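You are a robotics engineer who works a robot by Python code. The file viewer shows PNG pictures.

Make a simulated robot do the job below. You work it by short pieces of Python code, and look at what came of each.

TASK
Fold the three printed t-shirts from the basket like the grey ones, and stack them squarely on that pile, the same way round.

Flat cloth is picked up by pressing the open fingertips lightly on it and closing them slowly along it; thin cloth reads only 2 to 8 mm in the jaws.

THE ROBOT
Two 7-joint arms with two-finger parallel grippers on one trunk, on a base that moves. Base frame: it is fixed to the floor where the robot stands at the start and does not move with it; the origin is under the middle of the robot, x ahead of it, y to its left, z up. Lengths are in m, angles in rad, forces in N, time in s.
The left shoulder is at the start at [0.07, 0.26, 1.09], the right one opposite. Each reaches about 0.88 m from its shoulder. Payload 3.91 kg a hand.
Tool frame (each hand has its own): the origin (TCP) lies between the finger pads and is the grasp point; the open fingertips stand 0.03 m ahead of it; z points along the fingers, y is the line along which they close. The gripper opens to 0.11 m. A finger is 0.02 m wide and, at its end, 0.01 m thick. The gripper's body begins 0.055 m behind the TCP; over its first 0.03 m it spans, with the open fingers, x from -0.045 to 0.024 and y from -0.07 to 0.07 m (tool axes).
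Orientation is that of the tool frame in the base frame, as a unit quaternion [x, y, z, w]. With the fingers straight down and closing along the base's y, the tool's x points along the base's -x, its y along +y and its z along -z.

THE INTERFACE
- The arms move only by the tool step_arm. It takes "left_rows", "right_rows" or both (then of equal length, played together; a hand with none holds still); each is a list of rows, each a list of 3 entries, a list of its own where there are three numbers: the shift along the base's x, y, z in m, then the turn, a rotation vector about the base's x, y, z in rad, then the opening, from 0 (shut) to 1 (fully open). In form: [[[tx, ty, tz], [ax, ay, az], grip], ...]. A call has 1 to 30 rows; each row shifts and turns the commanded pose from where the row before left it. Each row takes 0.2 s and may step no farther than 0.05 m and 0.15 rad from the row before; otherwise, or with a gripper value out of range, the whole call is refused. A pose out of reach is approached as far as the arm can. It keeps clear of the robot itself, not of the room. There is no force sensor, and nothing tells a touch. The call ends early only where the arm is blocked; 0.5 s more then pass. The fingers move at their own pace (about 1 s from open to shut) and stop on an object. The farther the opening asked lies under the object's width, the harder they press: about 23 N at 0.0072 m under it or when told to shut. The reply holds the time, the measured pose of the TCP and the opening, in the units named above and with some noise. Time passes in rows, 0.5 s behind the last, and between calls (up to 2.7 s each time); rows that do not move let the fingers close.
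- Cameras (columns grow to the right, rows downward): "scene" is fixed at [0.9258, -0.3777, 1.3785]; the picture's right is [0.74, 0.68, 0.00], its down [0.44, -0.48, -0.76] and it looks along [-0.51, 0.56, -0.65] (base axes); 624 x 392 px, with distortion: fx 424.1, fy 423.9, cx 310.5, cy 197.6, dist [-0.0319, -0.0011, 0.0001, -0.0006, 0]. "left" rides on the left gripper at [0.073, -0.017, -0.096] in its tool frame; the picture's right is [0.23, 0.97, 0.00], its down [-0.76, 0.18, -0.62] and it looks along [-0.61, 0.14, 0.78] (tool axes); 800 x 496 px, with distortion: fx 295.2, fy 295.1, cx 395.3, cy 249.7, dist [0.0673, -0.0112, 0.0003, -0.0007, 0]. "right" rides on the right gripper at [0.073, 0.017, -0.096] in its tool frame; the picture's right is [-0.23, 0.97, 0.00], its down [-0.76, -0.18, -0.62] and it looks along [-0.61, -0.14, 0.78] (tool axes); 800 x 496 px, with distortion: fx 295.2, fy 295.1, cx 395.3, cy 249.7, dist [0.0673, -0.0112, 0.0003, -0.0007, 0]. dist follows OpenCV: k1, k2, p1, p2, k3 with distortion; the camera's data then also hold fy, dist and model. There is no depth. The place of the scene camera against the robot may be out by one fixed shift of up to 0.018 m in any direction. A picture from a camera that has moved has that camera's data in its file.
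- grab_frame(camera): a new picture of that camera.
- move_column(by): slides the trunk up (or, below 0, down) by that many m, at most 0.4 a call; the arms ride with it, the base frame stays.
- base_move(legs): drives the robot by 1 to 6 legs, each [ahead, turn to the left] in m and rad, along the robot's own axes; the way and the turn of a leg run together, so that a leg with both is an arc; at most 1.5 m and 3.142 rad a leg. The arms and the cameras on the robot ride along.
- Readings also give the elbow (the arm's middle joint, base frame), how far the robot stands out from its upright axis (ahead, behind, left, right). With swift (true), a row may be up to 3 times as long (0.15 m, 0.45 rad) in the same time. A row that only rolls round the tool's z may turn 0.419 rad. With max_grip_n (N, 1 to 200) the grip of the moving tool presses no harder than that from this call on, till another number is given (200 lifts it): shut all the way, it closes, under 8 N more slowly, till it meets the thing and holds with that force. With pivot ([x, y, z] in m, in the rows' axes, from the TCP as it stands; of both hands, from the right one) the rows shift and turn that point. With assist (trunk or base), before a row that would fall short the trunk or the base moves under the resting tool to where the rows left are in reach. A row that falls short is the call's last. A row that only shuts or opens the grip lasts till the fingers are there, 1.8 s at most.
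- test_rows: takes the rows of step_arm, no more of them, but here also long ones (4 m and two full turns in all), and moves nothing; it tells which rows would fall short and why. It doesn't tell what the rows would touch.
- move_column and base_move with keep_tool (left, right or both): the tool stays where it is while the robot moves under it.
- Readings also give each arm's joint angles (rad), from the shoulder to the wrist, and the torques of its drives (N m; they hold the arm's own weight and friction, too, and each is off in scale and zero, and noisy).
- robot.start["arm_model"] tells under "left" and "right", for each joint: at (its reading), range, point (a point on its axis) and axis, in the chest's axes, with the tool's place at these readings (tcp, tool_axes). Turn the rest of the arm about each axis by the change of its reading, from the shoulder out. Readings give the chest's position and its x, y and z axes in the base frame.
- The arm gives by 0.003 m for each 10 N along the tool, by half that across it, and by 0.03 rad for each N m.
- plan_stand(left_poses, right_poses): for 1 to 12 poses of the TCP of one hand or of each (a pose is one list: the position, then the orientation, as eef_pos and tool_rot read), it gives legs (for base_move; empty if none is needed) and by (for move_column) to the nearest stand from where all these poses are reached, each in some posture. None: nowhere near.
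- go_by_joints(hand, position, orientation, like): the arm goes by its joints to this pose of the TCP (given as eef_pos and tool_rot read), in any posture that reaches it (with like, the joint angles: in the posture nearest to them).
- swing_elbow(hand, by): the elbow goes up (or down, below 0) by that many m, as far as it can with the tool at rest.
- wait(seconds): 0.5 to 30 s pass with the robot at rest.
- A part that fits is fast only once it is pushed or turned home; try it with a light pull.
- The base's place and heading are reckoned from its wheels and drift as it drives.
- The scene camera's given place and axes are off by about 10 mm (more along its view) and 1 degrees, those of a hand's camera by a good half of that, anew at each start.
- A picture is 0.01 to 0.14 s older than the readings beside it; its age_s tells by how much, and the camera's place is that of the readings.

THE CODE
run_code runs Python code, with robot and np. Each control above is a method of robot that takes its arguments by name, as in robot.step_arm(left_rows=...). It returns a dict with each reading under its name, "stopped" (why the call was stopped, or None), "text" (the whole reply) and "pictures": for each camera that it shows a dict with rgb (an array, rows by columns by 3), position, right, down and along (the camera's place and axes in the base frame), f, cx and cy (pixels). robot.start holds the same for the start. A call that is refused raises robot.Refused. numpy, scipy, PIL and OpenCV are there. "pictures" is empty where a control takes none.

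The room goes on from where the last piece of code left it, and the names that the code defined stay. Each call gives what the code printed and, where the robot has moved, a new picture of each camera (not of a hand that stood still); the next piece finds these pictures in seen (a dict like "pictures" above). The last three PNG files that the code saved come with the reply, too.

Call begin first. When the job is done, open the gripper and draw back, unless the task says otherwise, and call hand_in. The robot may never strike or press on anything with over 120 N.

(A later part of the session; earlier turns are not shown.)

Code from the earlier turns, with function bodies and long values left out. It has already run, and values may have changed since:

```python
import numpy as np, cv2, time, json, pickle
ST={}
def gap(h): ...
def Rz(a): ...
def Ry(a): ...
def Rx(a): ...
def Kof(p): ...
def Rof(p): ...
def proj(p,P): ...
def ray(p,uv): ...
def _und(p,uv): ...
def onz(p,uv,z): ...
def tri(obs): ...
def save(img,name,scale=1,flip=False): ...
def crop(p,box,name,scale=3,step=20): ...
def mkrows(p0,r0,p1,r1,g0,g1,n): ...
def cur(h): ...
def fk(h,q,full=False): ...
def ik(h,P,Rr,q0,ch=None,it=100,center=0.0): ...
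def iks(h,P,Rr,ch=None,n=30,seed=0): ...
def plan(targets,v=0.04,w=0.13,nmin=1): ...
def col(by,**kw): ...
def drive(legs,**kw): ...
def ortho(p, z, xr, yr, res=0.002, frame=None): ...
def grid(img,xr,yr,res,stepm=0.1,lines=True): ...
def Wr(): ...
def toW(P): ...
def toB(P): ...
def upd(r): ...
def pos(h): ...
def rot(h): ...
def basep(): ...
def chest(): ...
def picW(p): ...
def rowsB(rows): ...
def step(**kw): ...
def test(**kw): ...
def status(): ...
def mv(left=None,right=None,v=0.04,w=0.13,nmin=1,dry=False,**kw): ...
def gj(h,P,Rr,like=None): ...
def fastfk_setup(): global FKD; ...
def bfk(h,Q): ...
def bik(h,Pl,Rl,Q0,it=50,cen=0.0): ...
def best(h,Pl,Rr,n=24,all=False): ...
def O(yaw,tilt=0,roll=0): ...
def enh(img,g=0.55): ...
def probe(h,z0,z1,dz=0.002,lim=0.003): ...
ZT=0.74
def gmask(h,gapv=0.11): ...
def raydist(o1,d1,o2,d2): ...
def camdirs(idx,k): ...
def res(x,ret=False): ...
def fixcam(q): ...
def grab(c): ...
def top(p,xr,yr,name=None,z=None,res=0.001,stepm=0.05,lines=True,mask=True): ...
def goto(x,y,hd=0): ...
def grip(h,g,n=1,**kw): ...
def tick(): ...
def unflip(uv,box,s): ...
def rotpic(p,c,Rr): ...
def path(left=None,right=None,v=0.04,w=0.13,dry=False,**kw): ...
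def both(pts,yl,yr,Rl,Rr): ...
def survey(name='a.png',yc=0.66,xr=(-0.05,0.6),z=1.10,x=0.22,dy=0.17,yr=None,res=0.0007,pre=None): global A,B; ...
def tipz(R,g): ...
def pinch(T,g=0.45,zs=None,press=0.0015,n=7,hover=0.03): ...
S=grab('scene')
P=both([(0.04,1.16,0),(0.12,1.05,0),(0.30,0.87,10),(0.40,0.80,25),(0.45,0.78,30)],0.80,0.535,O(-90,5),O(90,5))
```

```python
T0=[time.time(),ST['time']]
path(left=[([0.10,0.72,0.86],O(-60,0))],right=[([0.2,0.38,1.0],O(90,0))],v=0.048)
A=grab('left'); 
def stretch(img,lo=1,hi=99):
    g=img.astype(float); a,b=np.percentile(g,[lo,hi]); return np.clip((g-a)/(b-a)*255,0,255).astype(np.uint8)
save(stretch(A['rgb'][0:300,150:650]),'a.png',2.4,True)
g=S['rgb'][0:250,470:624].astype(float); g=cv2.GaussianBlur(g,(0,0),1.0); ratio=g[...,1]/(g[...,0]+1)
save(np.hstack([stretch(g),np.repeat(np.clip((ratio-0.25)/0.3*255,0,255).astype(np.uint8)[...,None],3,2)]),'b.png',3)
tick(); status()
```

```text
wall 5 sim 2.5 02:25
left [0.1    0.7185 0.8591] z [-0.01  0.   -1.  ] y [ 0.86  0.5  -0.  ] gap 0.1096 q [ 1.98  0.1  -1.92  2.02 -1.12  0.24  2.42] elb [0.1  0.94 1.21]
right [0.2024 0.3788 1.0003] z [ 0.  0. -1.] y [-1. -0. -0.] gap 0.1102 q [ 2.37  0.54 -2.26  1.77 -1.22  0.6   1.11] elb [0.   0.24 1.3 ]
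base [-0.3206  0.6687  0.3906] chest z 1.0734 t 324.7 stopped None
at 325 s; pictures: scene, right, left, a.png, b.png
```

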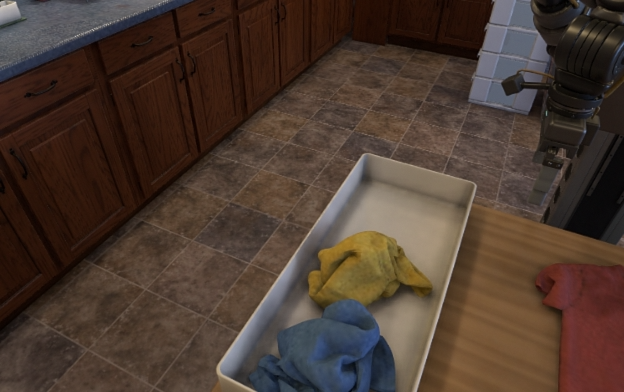

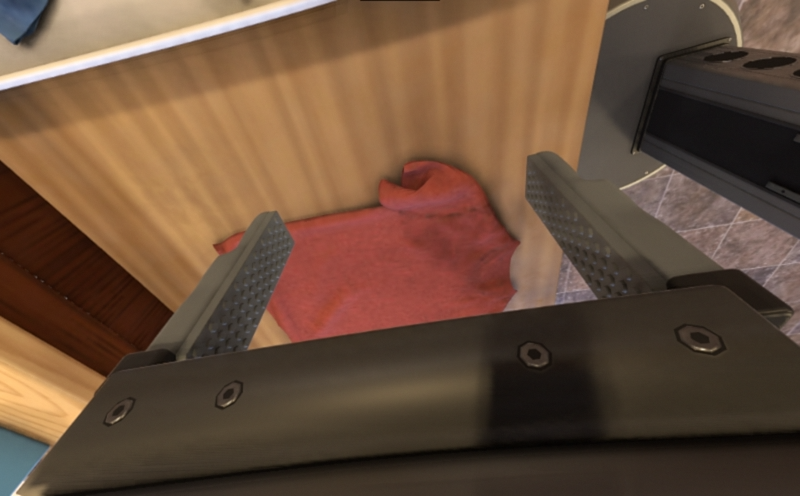

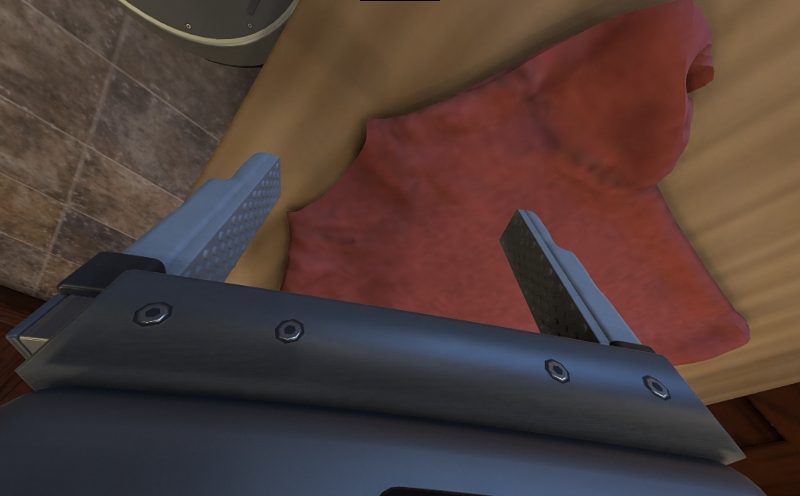

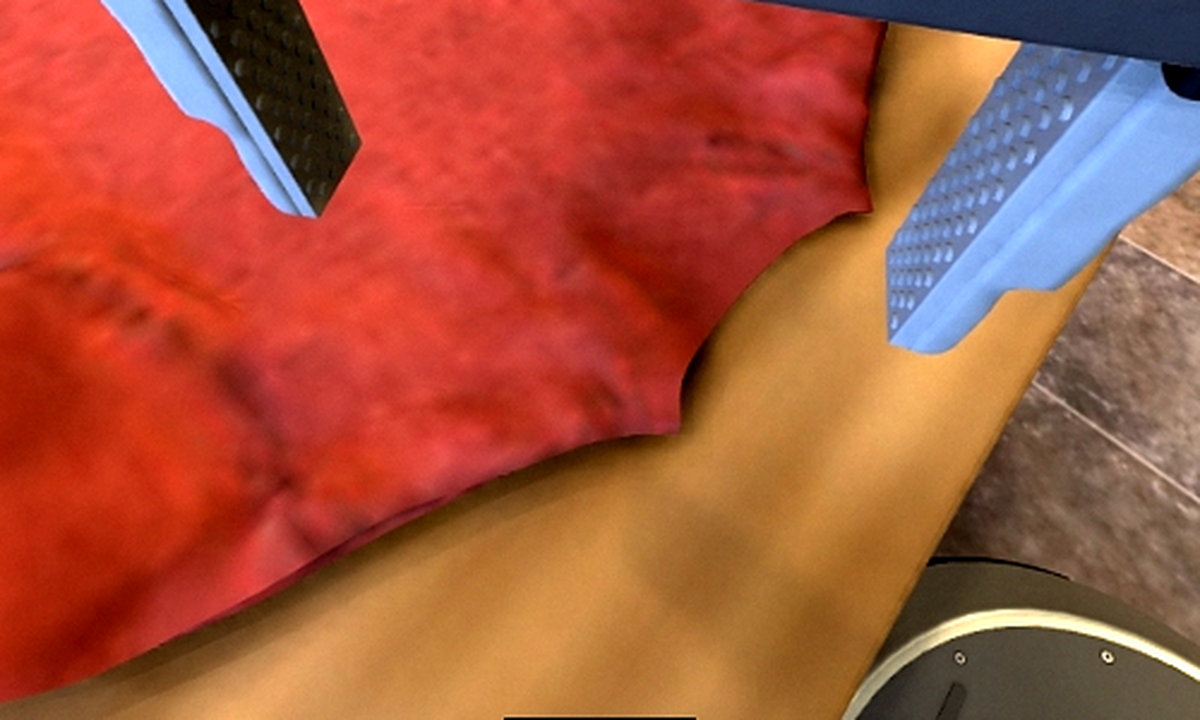

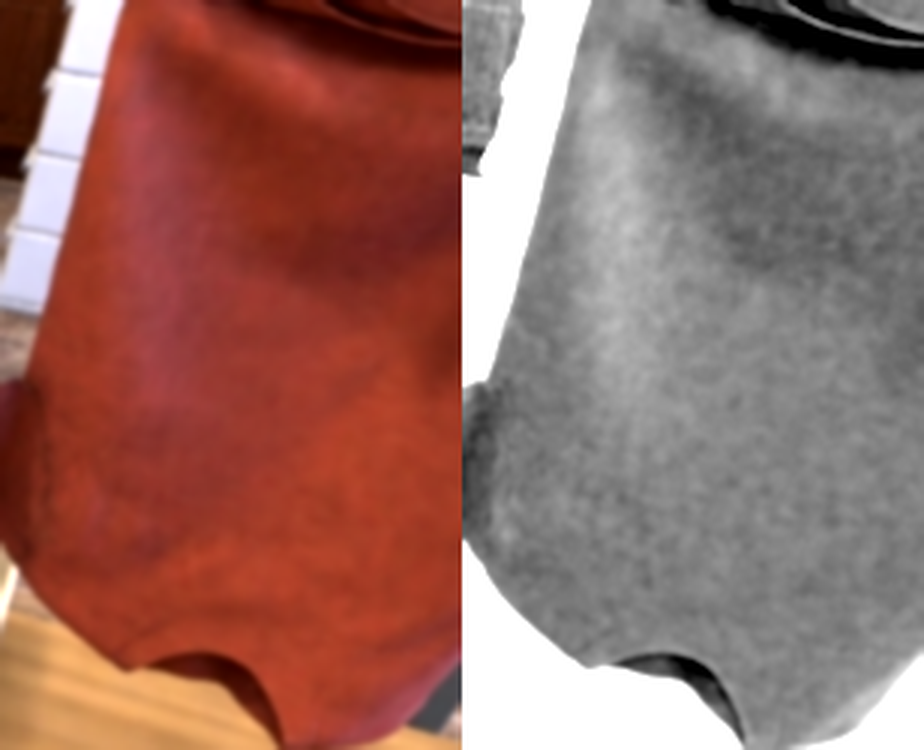

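```python
T0=[time.time(),ST['time']]
Rl=O(180,-35)
P=dict(left=[([0.25,0.74,0.90],O(-130,-10)),([0.425,0.74,0.82],Rl),([0.425,0.74,0.77],Rl)])
if path(**P,dry=True):
    path(left=P['left'][:1],v=0.048,w=0.145)
    pinch({'left':((0.44,0.74),Rl)},g=0.35,zs=ZT+0.003,n=6)
    path(left=[([0.40,0.72,0.86],O(180,-25))],right=[([0.36,0.45,0.92],O(90,15))],v=0.03)
tick(); status()
```

```text
20 rows; every row is in reach
{'left': array([ 0.0003, -0.0006,  0.0005])}
gap {'left': 0.0056}
wall 57 sim 15.8 02:27
left [0.3992 0.7198 0.8596] z [ 0.42 -0.   -0.91] y [-0. -1. -0.] gap 0.0033 q [ 1.78 -0.06 -2.05  0.95 -1.06  0.08 -0.5 ] elb [0.12 0.88 1.15]
right [0.3618 0.4498 0.92  ] z [ 0.    0.26 -0.97] y [-1.   -0.   -0.01] gap 0.1102 q [ 1.96  0.25 -2.28  0.96 -1.03  0.83  0.84] elb [0.1  0.34 1.2 ]
base [-0.3206  0.6687  0.3906] chest z 1.0779 t 340.5 stopped None
at 341 s; pictures: scene, right, left
```

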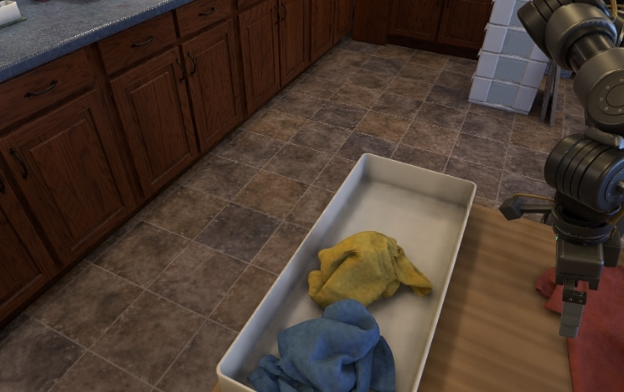

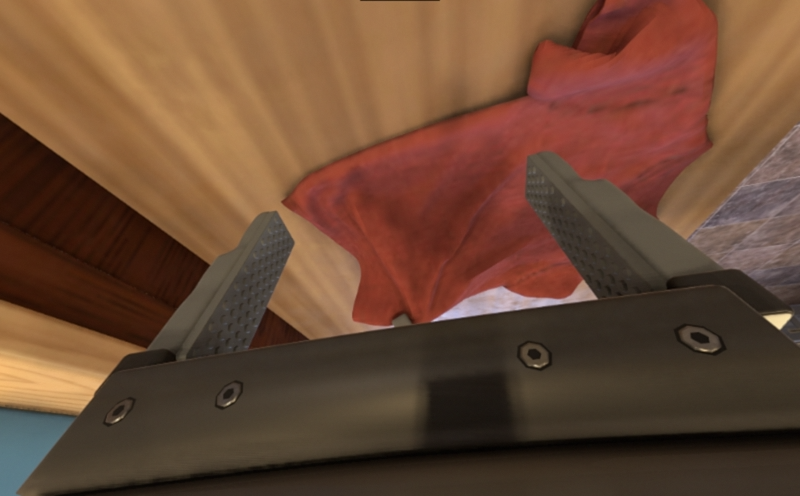

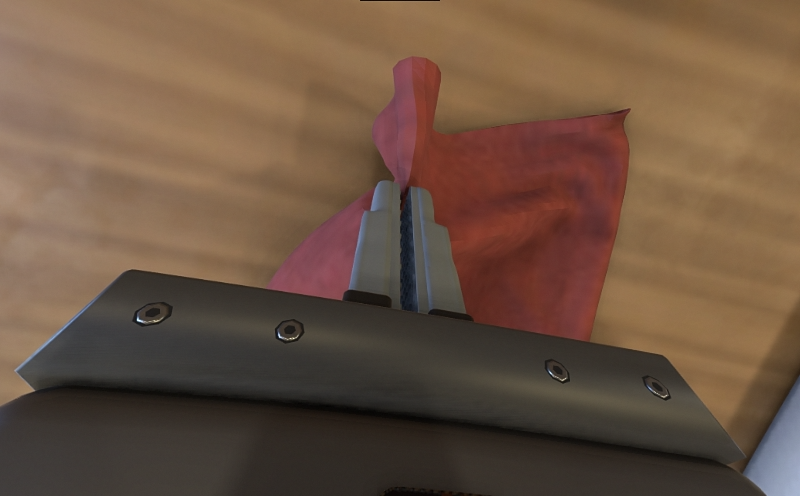

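```python
T0=[time.time(),ST['time']]
path(left=[([0.30,0.72,0.95],O(-215,-10)),([0.27,0.72,0.97],O(-260,0))],right=[([0.30,0.45,0.92],O(90,25)),([0.29,0.50,0.86],O(100,42))],v=0.04)
B=grab('right'); save(enh(B['rgb'][60:340,220:580],0.7),'a.png',3,True)
tick(); status()
```

```text
wall 21 sim 3.4 02:28
left [0.2726 0.722  0.9691] z [ 0. -0. -1.] y [-0.98 -0.17 -0.  ] gap 0.0034 q [ 2.16 -0.06 -2.22  1.24 -1.11  0.77 -1.68] elb [0.07 0.88 1.27]
right [0.292  0.499  0.8588] z [-0.11  0.66 -0.74] y [-0.98 -0.17 -0.  ] gap 0.1102 q [ 1.74  0.56 -1.97  1.32 -0.75  0.78  0.87] elb [0.08 0.23 1.12]
base [-0.3205  0.6687  0.3906] chest z 1.0721 t 343.9 stopped None
at 344 s; pictures: scene, right, left, a.png
```

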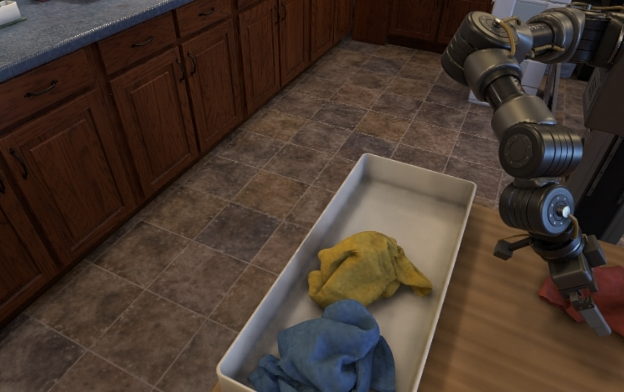

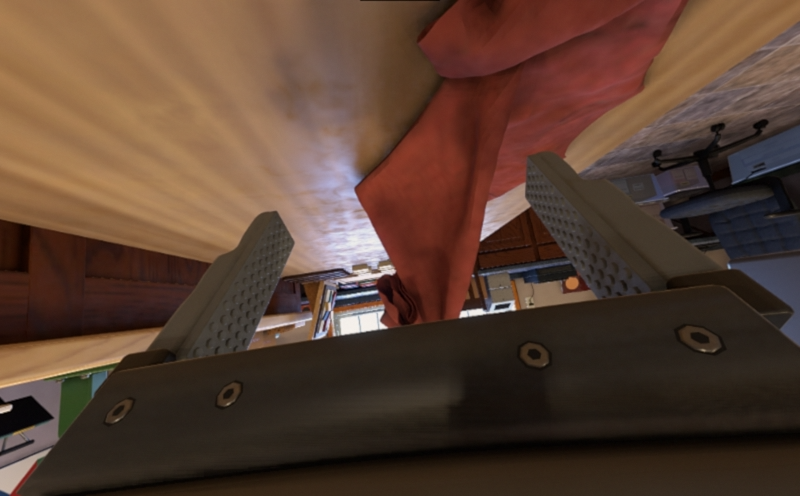

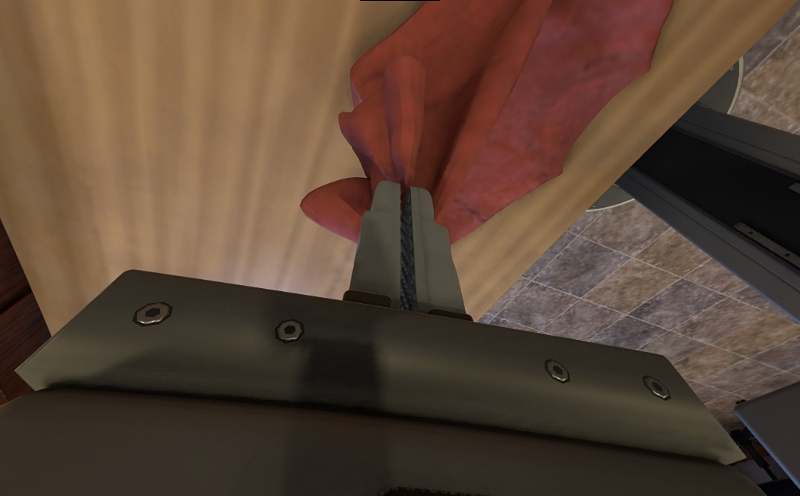

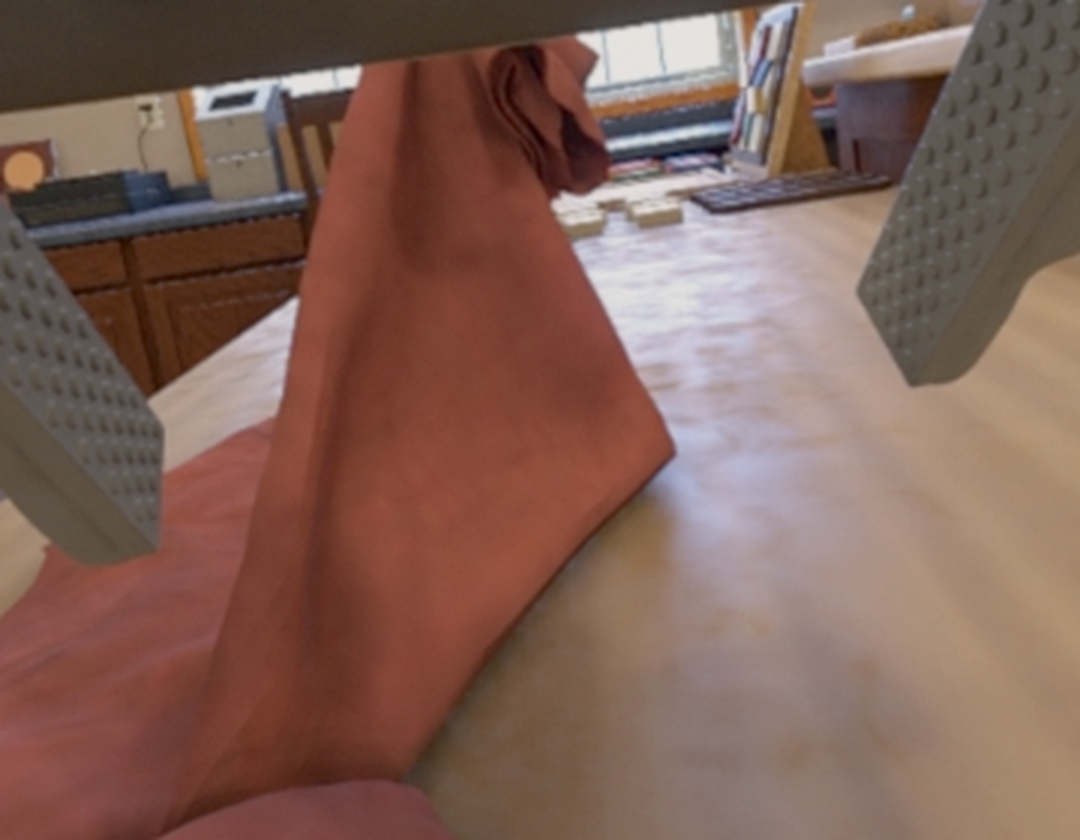

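```python
T0=[time.time(),ST['time']]
path(left=[([0.30,0.72,0.94],O(-215,-10)),([0.39,0.73,0.85],O(180,-25)),([0.425,0.745,0.785],O(180,-35))],right=[([0.25,0.45,0.95],O(90,20)),([0.22,0.42,1.0],O(90,5)),([0.22,0.42,1.0],O(90,5))],v=0.035)
grip('left',0.5)
survey(pre=[([0.39,0.76,0.88],O(-160,-25)),(None,)],x=0.25,z=1.08)
tick(); status()
```

```text
gap [0.0552]
wall 40 sim 7.7 02:29
left [0.2515 0.8293 1.0797] z [ 0.02  0.14 -0.99] y [ 0.99 -0.17 -0.  ] gap 0.11 q [ 2.4   0.03 -2.35  1.31 -1.29  0.9   0.85] elb [0.02 0.92 1.35]
right [0.2517 0.4891 1.08  ] z [ 0.03 -0.13 -0.99] y [-0.98 -0.17 -0.  ] gap 0.1102 q [ 2.4   0.08 -2.33  1.35 -1.31  0.86  0.85] elb [0.02 0.4  1.34]
base [-0.3206  0.6687  0.3906] chest z 1.0785 t 351.6 stopped None
at 352 s; pictures: scene, right, left, a.png
```

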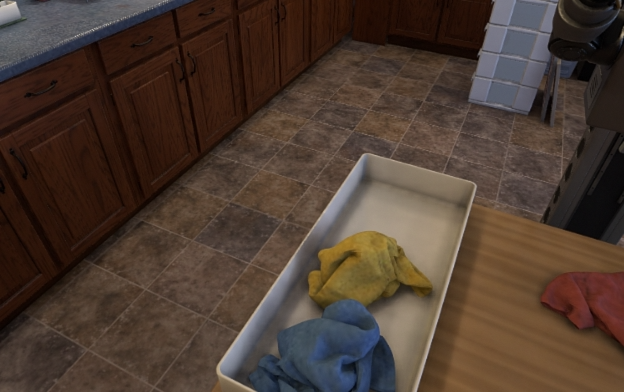

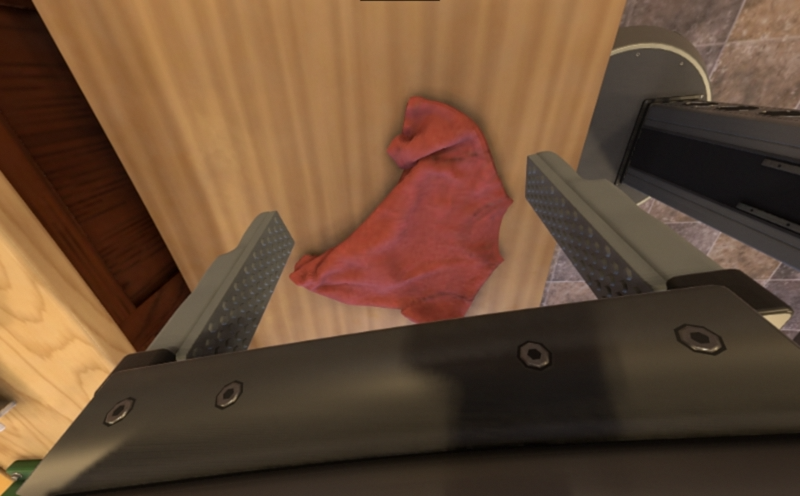

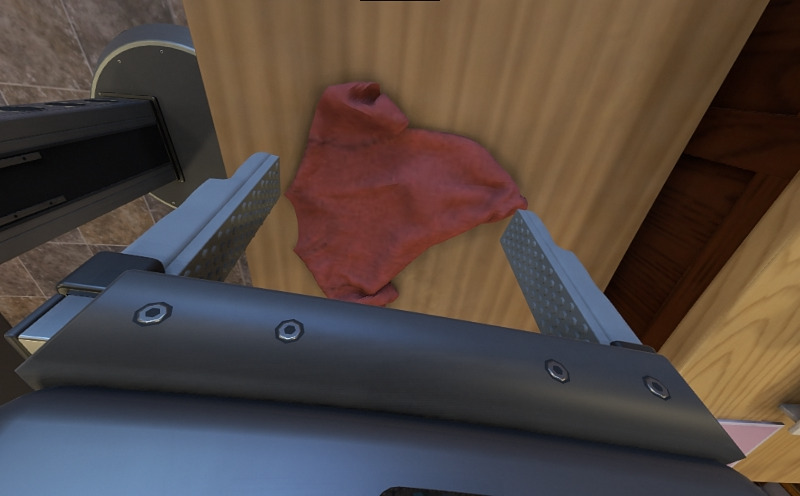

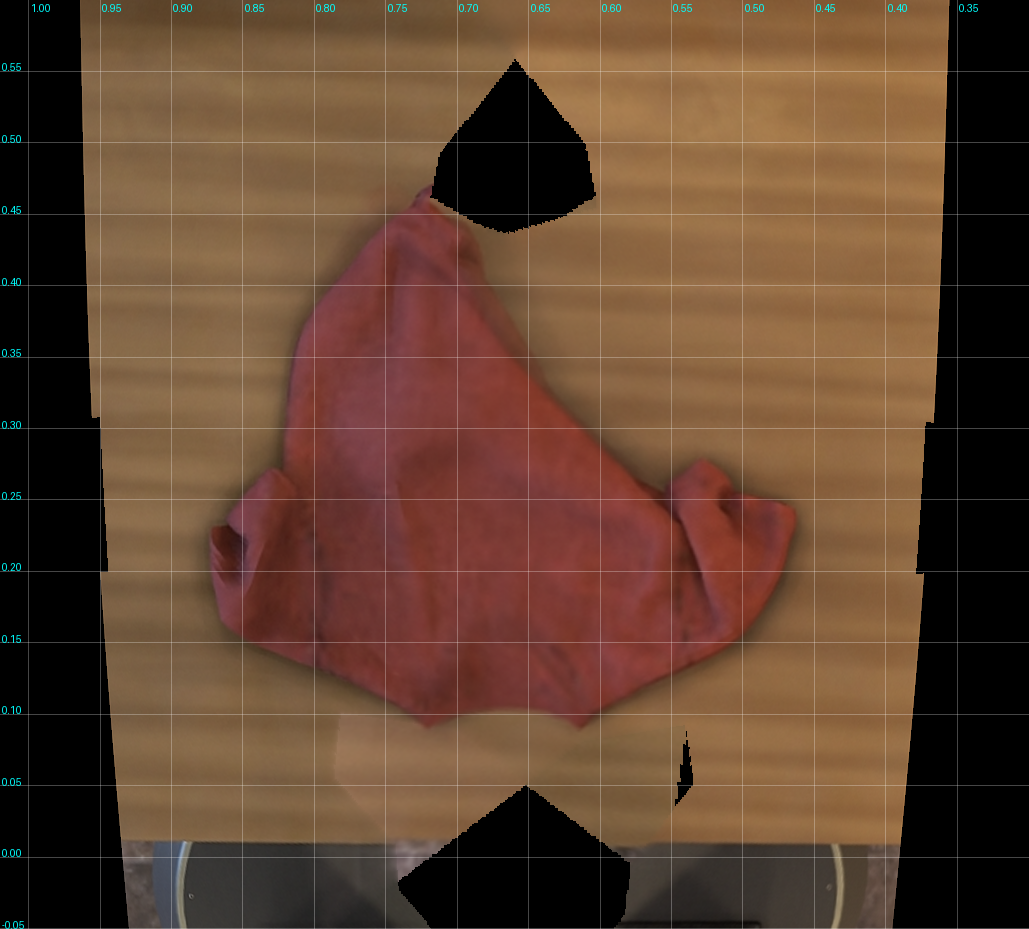

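```python
c,_=chest()
for dx in (0,0.1,0.2):
  for dz in (0,-0.12,0.1):
    print(dx,dz,[[round(float(best(h,np.array(P)-c+[dx,0,-dz],R)[0]),2) for P,R in [([0.118,0.662,0.77],O(s*20,0)),([0.13,0.662,0.81],O(s*20,45))]] for h,s in(('left',-1),('right',1))])
path(left=[([0.118,0.662,0.85],O(-20,0)),([0.118,0.662,0.77],O(-20,0)),([0.13,0.662,0.81],O(-20,45))],right=[([0.2,0.35,1.05],O(90,0))]*3,dry=True)
```

```text
0 0 [[0.0, 0.22], [0.0, 0.22]]
0 -0.12 [[-1.0, 0.18], [-1.0, 0.17]]
0 0.1 [[0.15, 0.47], [0.15, 0.45]]
0.1 0 [[0.31, 0.39], [0.32, 0.39]]
0.1 -0.12 [[0.28, 0.07], [0.28, 0.07]]
0.1 0.1 [[0.29, 0.65], [0.3, 0.66]]
0.2 0 [[0.09, 0.54], [0.09, 0.55]]
0.2 -0.12 [[0.09, 0.39], [0.11, 0.39]]
0.2 0.1 [[0.12, 0.61], [0.13, 0.63]]
20 rows; left hand would fall short: row 15, 16, 17, 18, 19, 20 (row 15: joint 5, 7 at its end (1 is at the shoulder); short by 0.005 m and 0.087 rad; another posture of the arm reaches the last pose; with assist the robot looks for a place from which the rows are in reach)
at 352 s; pictures: scene
```

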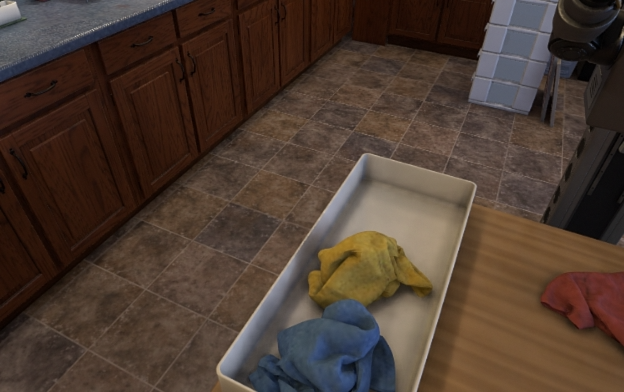

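```python
T0=[time.time(),ST['time']]
drive([[-0.1,0]])
path(right=[([0.1,0.35,1.05],O(90,0))])
ok=path(left=[([0.118,0.662,0.85],O(-25,0)),([0.118,0.662,0.77],O(-25,0)),([0.13,0.662,0.81],O(-25,45))],dry=True)
if ok:
    pinch({'left':((0.117,0.662),O(-25,0))},g=0.3,n=6)
    path(left=[([0.12,0.662,0.785],O(-25,10)),([0.118,0.668,0.805],O(-25,45))],v=0.015)
    A=grab('left'); save(enh(A['rgb'][60:340,220:580],0.5),'a.png',3,True)
tick(); status()
```

```text
20 rows; every row is in reach
{'left': array([0.0003, 0.0012, 0.0038])}
gap {'left': 0.002}
wall 38 sim 11.5 02:30
left [0.117  0.6683 0.8058] z [ 0.64 -0.3  -0.71] y [ 0.42  0.91 -0.  ] gap 0.0019 q [ 1.7   0.13 -2.01  1.98 -0.92 -0.81  2.85] elb [0.03 0.95 1.11]
right [0.0978 0.3516 1.0519] z [ 0.    0.01 -1.  ] y [-1.  0. -0.] gap 0.1102 q [ 2.47  0.55 -2.3   1.71 -1.3   0.7   0.98] elb [-0.12  0.23  1.33]
base [-0.4224  0.6622  0.7344] chest z 1.0811 t 363.1 stopped None
at 363 s; pictures: scene, right, left, a.png
```

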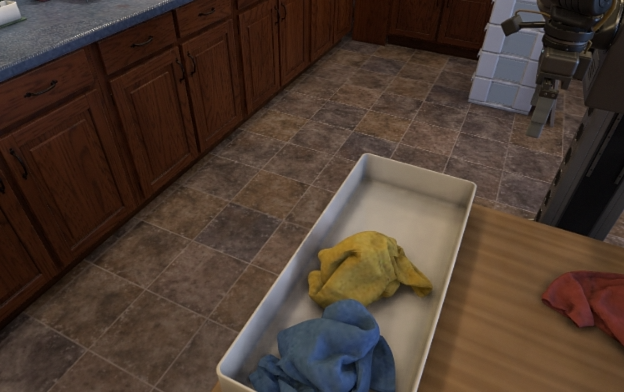

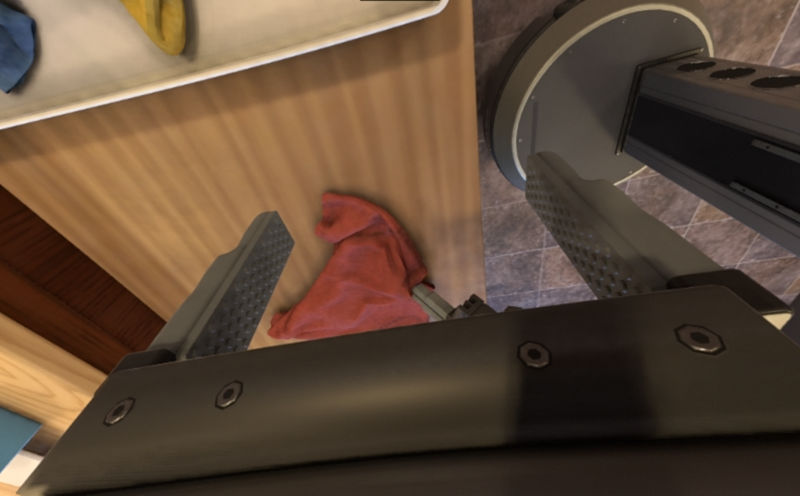

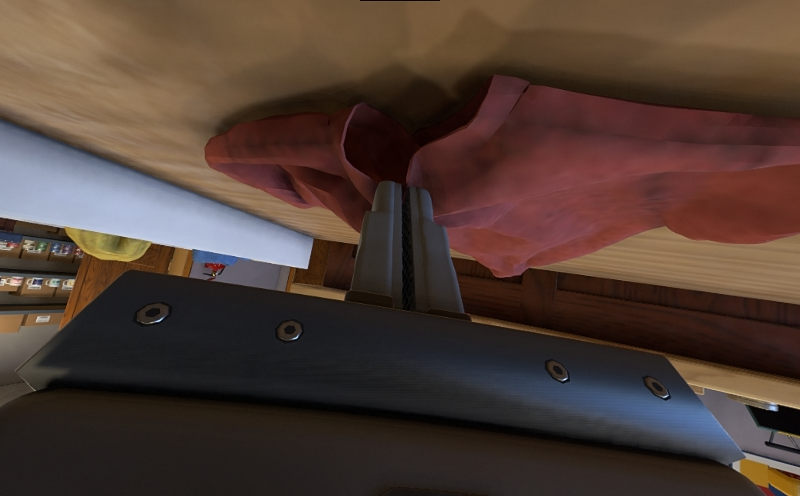

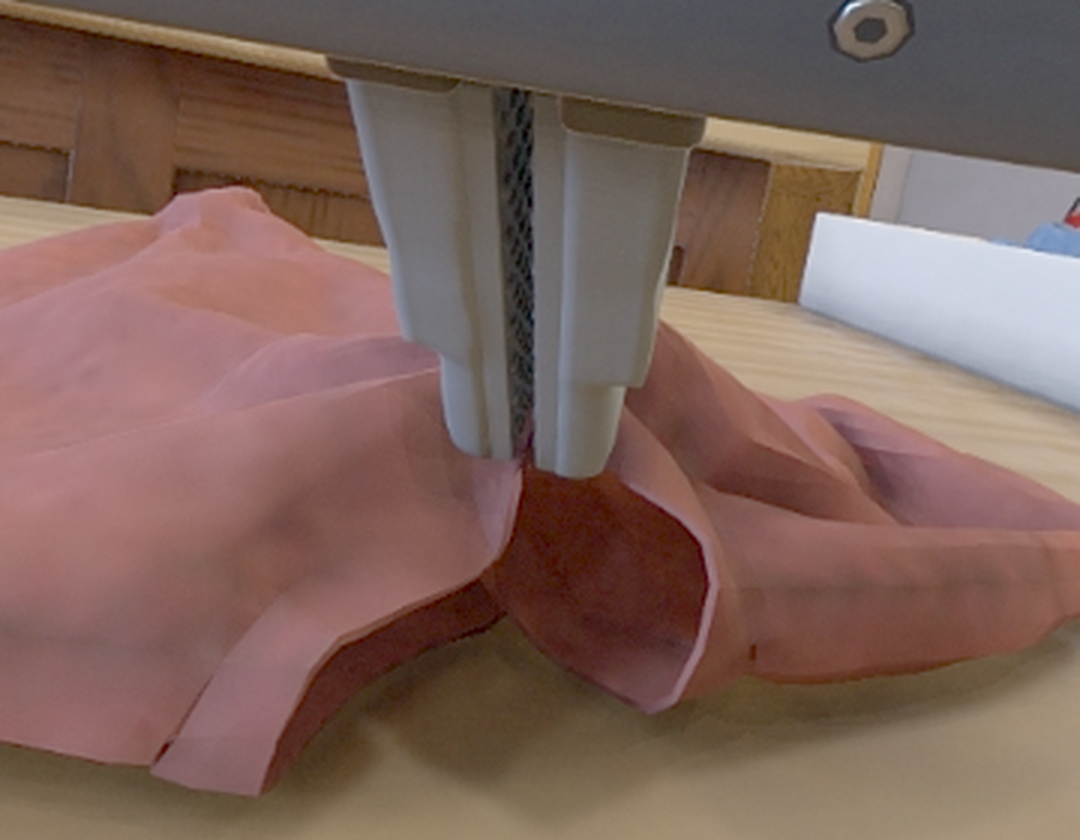

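```python
T0=[time.time(),ST['time']]
path(left=[([0.12,0.662,0.778],O(-20,10)),([0.19,0.662,0.785],O(-20,10))],v=0.015)
A=grab('left'); save(enh(A['rgb'][20:300,220:580],0.6),'a.png',3,True)
tick(); status()
```

```text
wall 16 sim 2.5 02:31
left [0.1891 0.6632 0.785 ] z [ 0.16 -0.06 -0.98] y [0.34 0.94 0.  ] gap 0.0019 q [ 1.71 -0.08 -2.    1.19 -1.1   0.15  2.53] elb [0.02 0.87 1.12]
right [0.0978 0.3515 1.0518] z [ 0.    0.01 -1.  ] y [-1.  0. -0.] gap 0.1102 q [ 2.47  0.55 -2.3   1.7  -1.3   0.7   0.98] elb [-0.12  0.23  1.33]
base [-0.4224  0.6622  0.7344] chest z 1.0791 t 365.6 stopped None
at 366 s; pictures: scene, left, a.png
```

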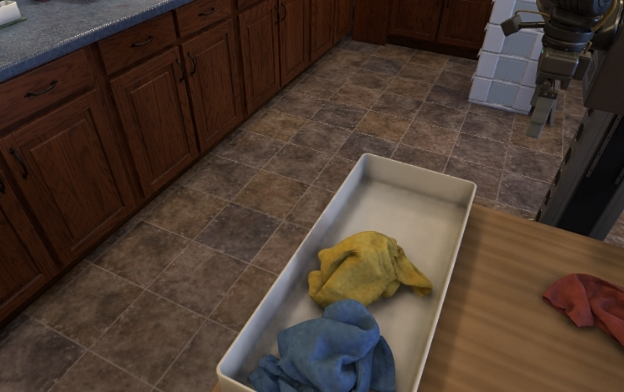

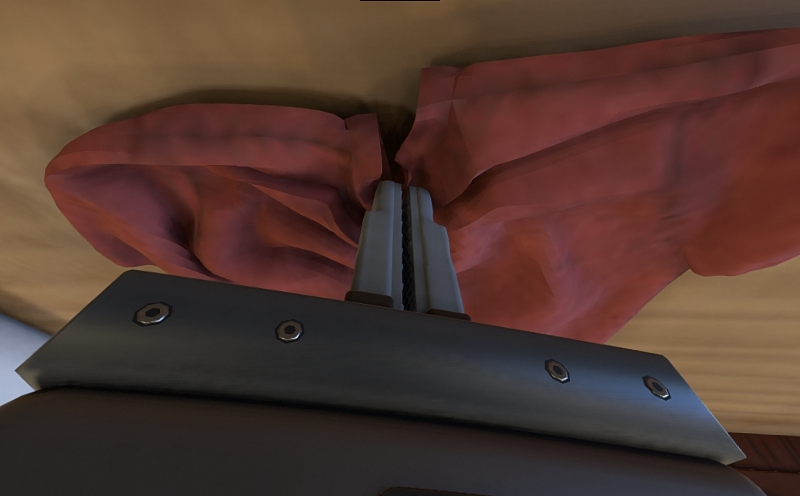

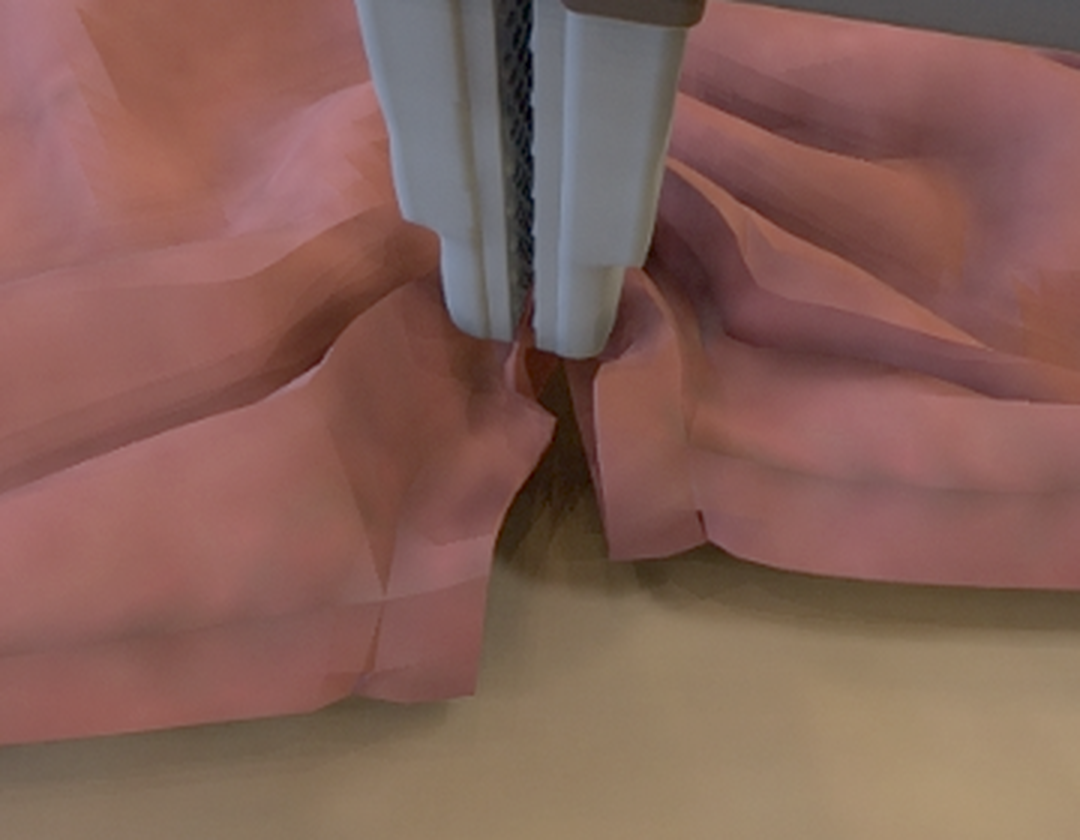

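```python
T0=[time.time(),ST['time']]
path(left=[([0.19,0.70,0.95],O(-50,10)),([0.15,0.72,1.15],O(-100,10))],right=[([0.12,0.38,1.05],O(90,15)),([0.14,0.45,1.08],O(95,40))],v=0.045)
col(0.2)
A=grab('right'); save(enh(A['rgb'][0:340,220:580],0.7),'a.png',2.6,True)
path(right=[([0.14,0.52,1.02],O(95,65))],v=0.045)
B=grab('right'); save(enh(B['rgb'][60:340,220:580],0.6),'b.png',3,True)
tick(); status()
```

```text
wall 54 sim 8.8 02:32
left [0.149  0.7217 1.351 ] z [-0.03 -0.17 -0.98] y [ 0.99 -0.17 -0.  ] gap 0.0019 q [ 2.45 -0.06 -2.34  1.1  -1.04  1.24  1.05] elb [-0.1   0.88  1.56]
right [0.1396 0.5204 1.0197] z [-0.08  0.9  -0.42] y [-1.   -0.09  0.  ] gap 0.1102 q [ 1.45  0.76 -1.86  1.54 -0.31  0.72  1.02] elb [-0.05  0.17  1.24]
base [-0.4224  0.6622  0.7344] chest z 1.2798 t 374.4 stopped None
at 374 s; pictures: scene, right, left, a.png, b.png
```

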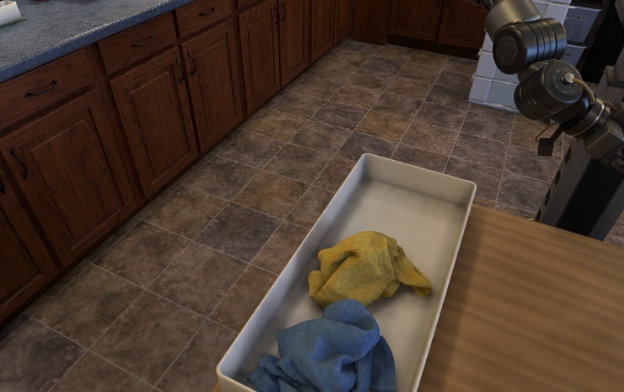

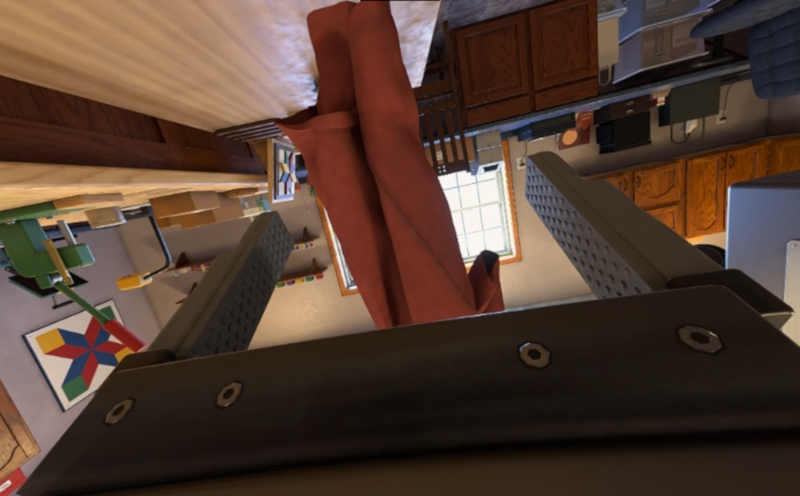

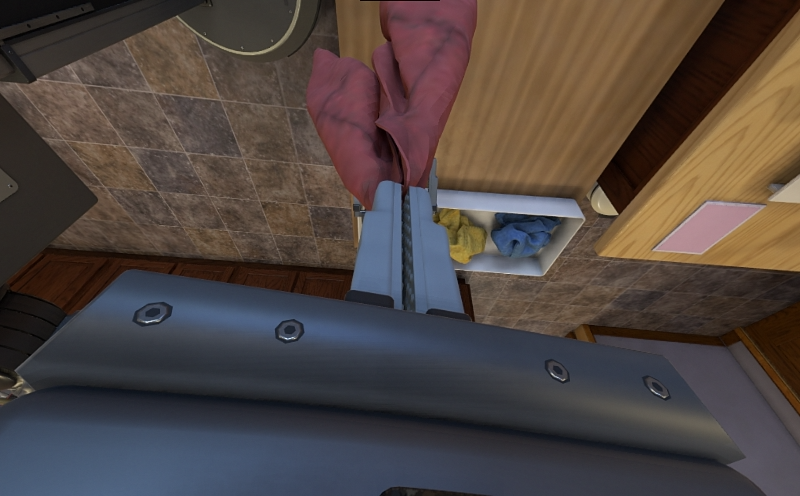

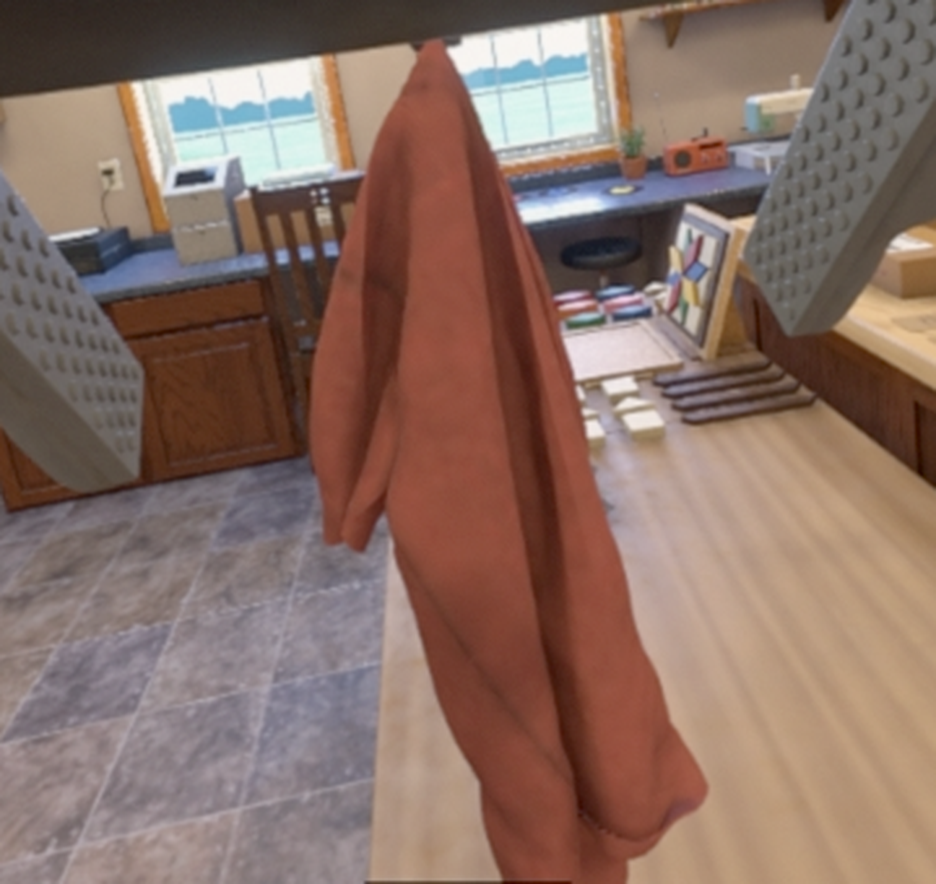

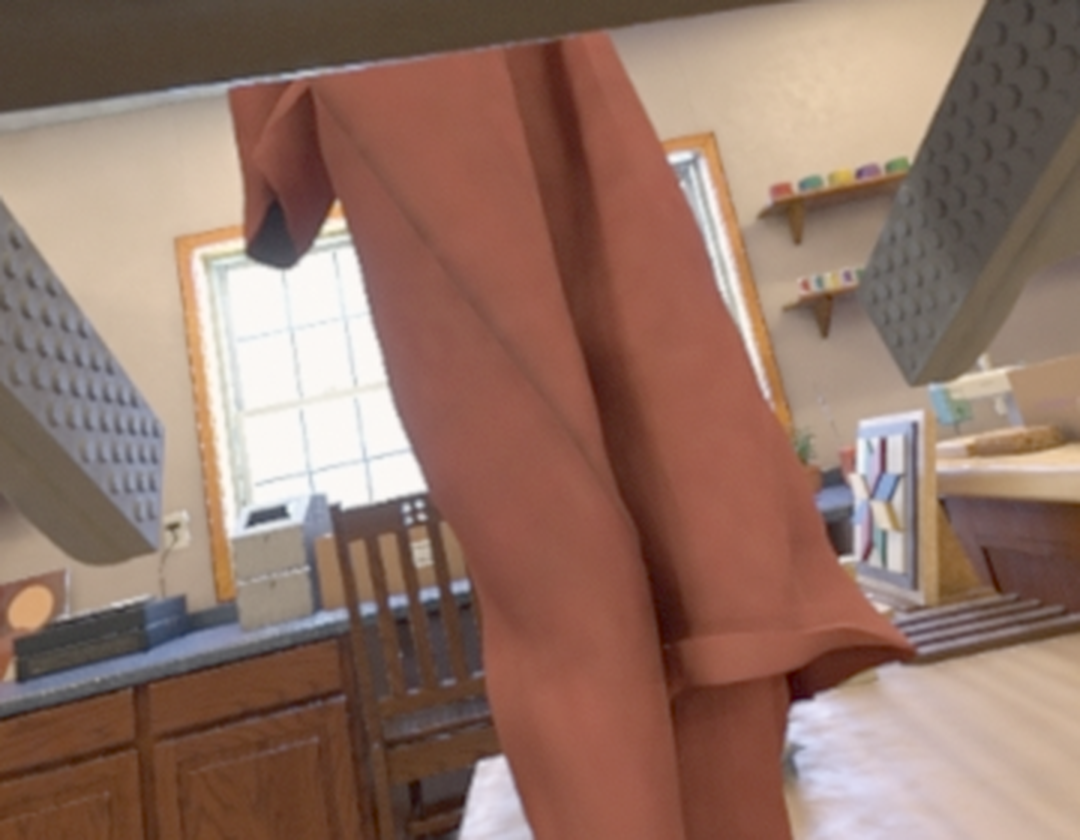

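```python
T0=[time.time(),ST['time']]
path(right=[([0.20,0.54,0.97],O(98,60))],v=0.045)
C=grab('right'); crop(enh(C['rgb'],0.6),(220,20,520,290),'a.png',3.5); crop(enh(B['rgb'],0.6),(220,20,520,290),'b.png',3.5)
print(tri([(A,(308,34)),(B,(276,122))]))
tick(); status()
```

```text
(array([0.2217, 0.6667, 0.9323]), [0.0012, 0.0012])
wall 7 sim 1.4 02:33
left [0.1481 0.7192 1.3514] z [-0.03 -0.17 -0.98] y [ 0.99 -0.17 -0.  ] gap 0.0019 q [ 2.45 -0.06 -2.34  1.1  -1.04  1.24  1.05] elb [-0.1   0.88  1.56]
right [0.1969 0.5375 0.9713] z [-0.11  0.86 -0.5 ] y [-0.99 -0.13 -0.  ] gap 0.1102 q [ 1.43  0.52 -1.93  1.16 -0.35  0.87  0.93] elb [-0.01  0.24  1.22]
base [-0.4224  0.6622  0.7344] chest z 1.2778 t 375.8 stopped None
at 376 s; pictures: scene, right, a.png, b.png
```

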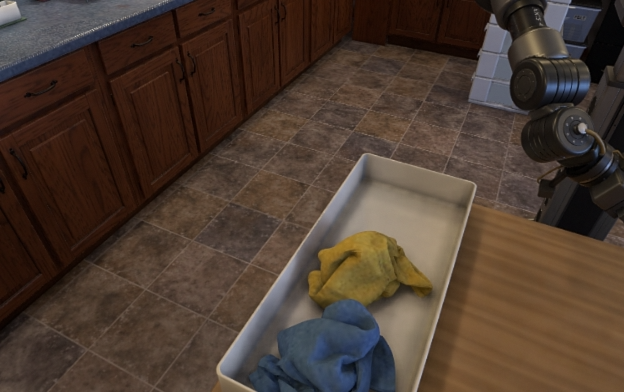

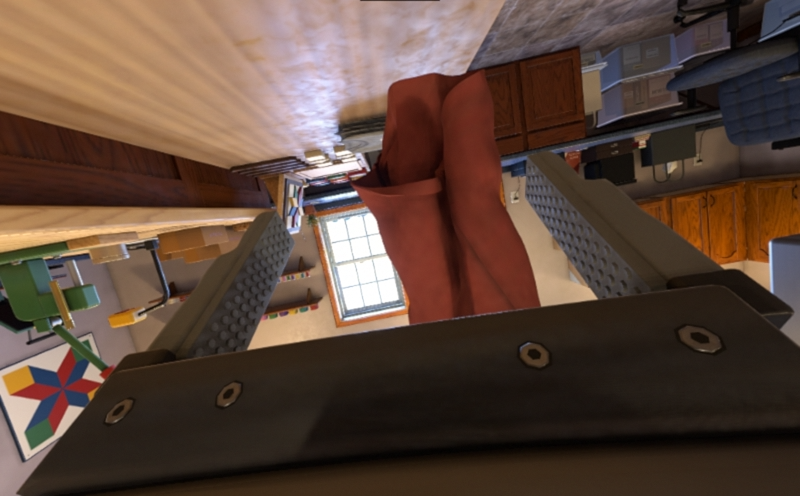

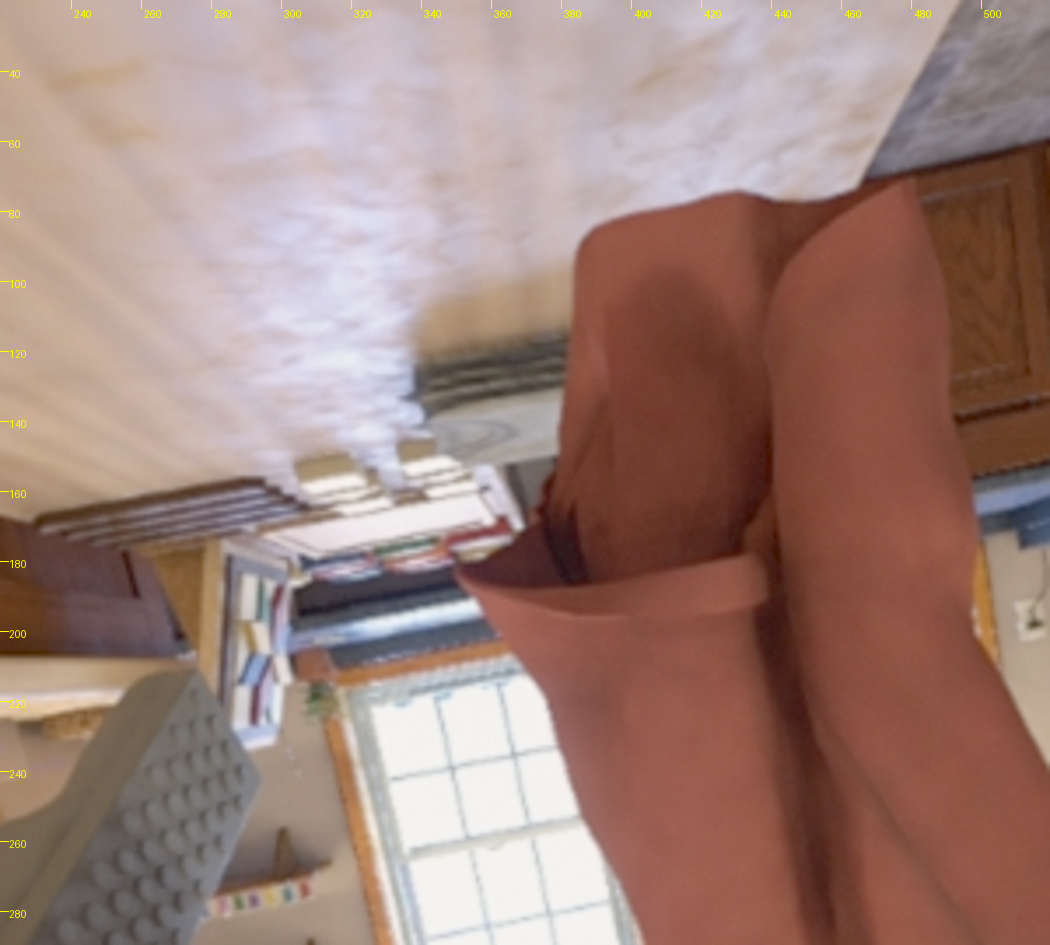

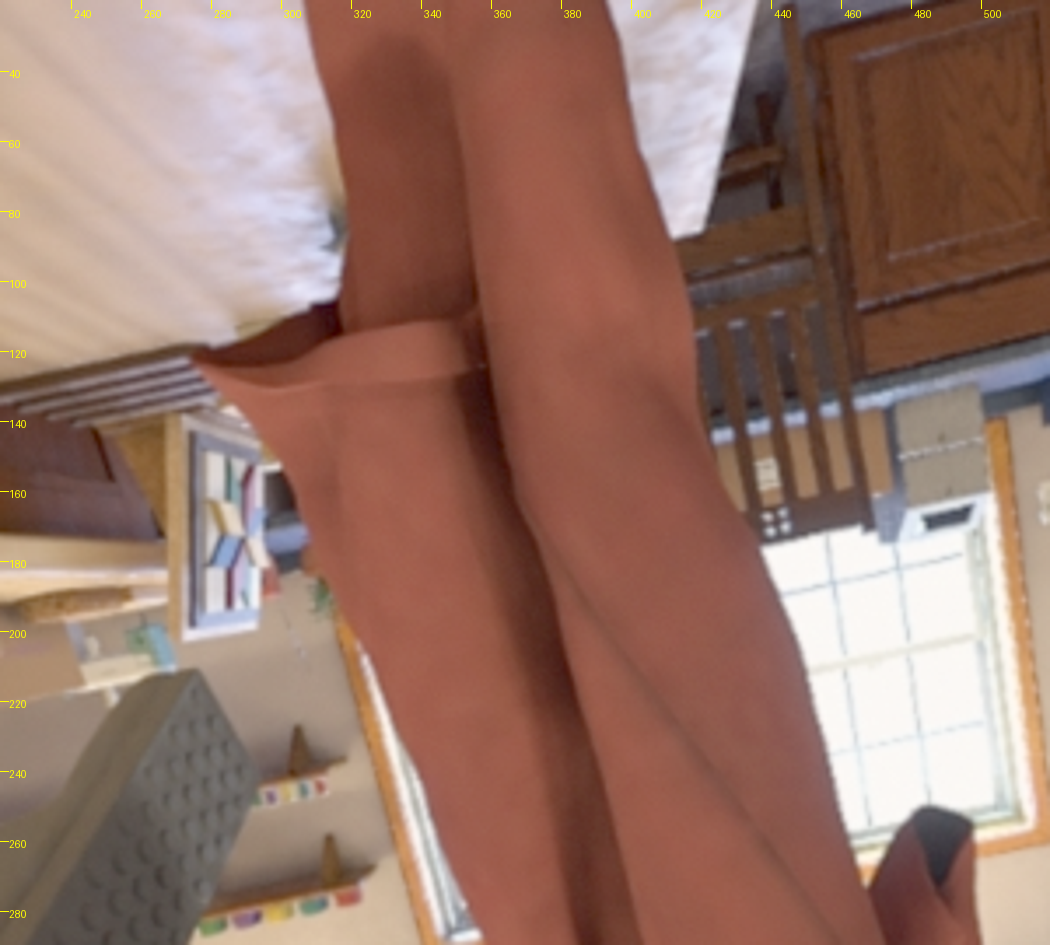

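```python
for n,a,b in [('tip',(350,182),(275,121)),('band end',(438,192),(357,123)),('cross',(386,184),(317,114)),('front spot',(412,97),(338,32))]:
    print(n,tri([(C,a),(B,b)]))
```

```text
tip (array([0.2279, 0.6852, 0.928 ]), [0.0012, 0.0012])
band end (array([0.1577, 0.6601, 0.9503]), [0.003, 0.003])
cross (array([0.195 , 0.6914, 0.9318]), [0.0056, 0.0056])
front spot (array([0.1593, 0.7137, 0.8631]), [0.0003, 0.0003])
at 376 s; pictures: none, as the robot has not moved
```

```python
T0=[time.time(),ST['time']]
path(left=[([0.15,0.72,1.35],O(-160,8))],right=[([0.19,0.50,0.98],O(98,60))],w=0.1)
upd(robot.wait(seconds=0.8))
B=grab('right')
path(right=[([0.14,0.53,0.96],O(92,60))],v=0.045)
C=grab('right'); crop(enh(C['rgb'],0.6),(260,20,560,290),'a.png',3.5); crop(enh(B['rgb'],0.6),(260,20,560,290),'b.png',3.5)
tick(); status()
```

```text
['left hand out of reach, approached as far as the arm can: row 9 (row 9: joint 3 at its end (1 is at the shoulder); short by 0.002 m and 0.105 rad)']
  off left [-0.0041  0.0024 -0.0007] 0.286
  off right [ 0.0034  0.009  -0.001 ] 0.007
  off right [ 0.0023  0.0078 -0.0005] 0.002
wall 30 sim 6.4 02:34
left [0.146  0.7222 1.349 ] z [-0.12 -0.1  -0.99] y [ 0.59 -0.81  0.01] gap 0.002 q [ 2.45 -0.21 -2.56  0.97 -1.01  1.48  0.2 ] elb [-0.1   0.83  1.55]
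right [0.1423 0.5378 0.9595] z [-0.03  0.87 -0.5 ] y [-1.   -0.04 -0.  ] gap 0.1102 q [ 1.38  0.69 -1.89  1.5  -0.3   0.59  0.99] elb [-0.04  0.19  1.21]
base [-0.4224  0.6622  0.7344] chest z 1.2787 t 382.2 stopped None
at 382 s; pictures: scene, right, left, a.png, b.png
```

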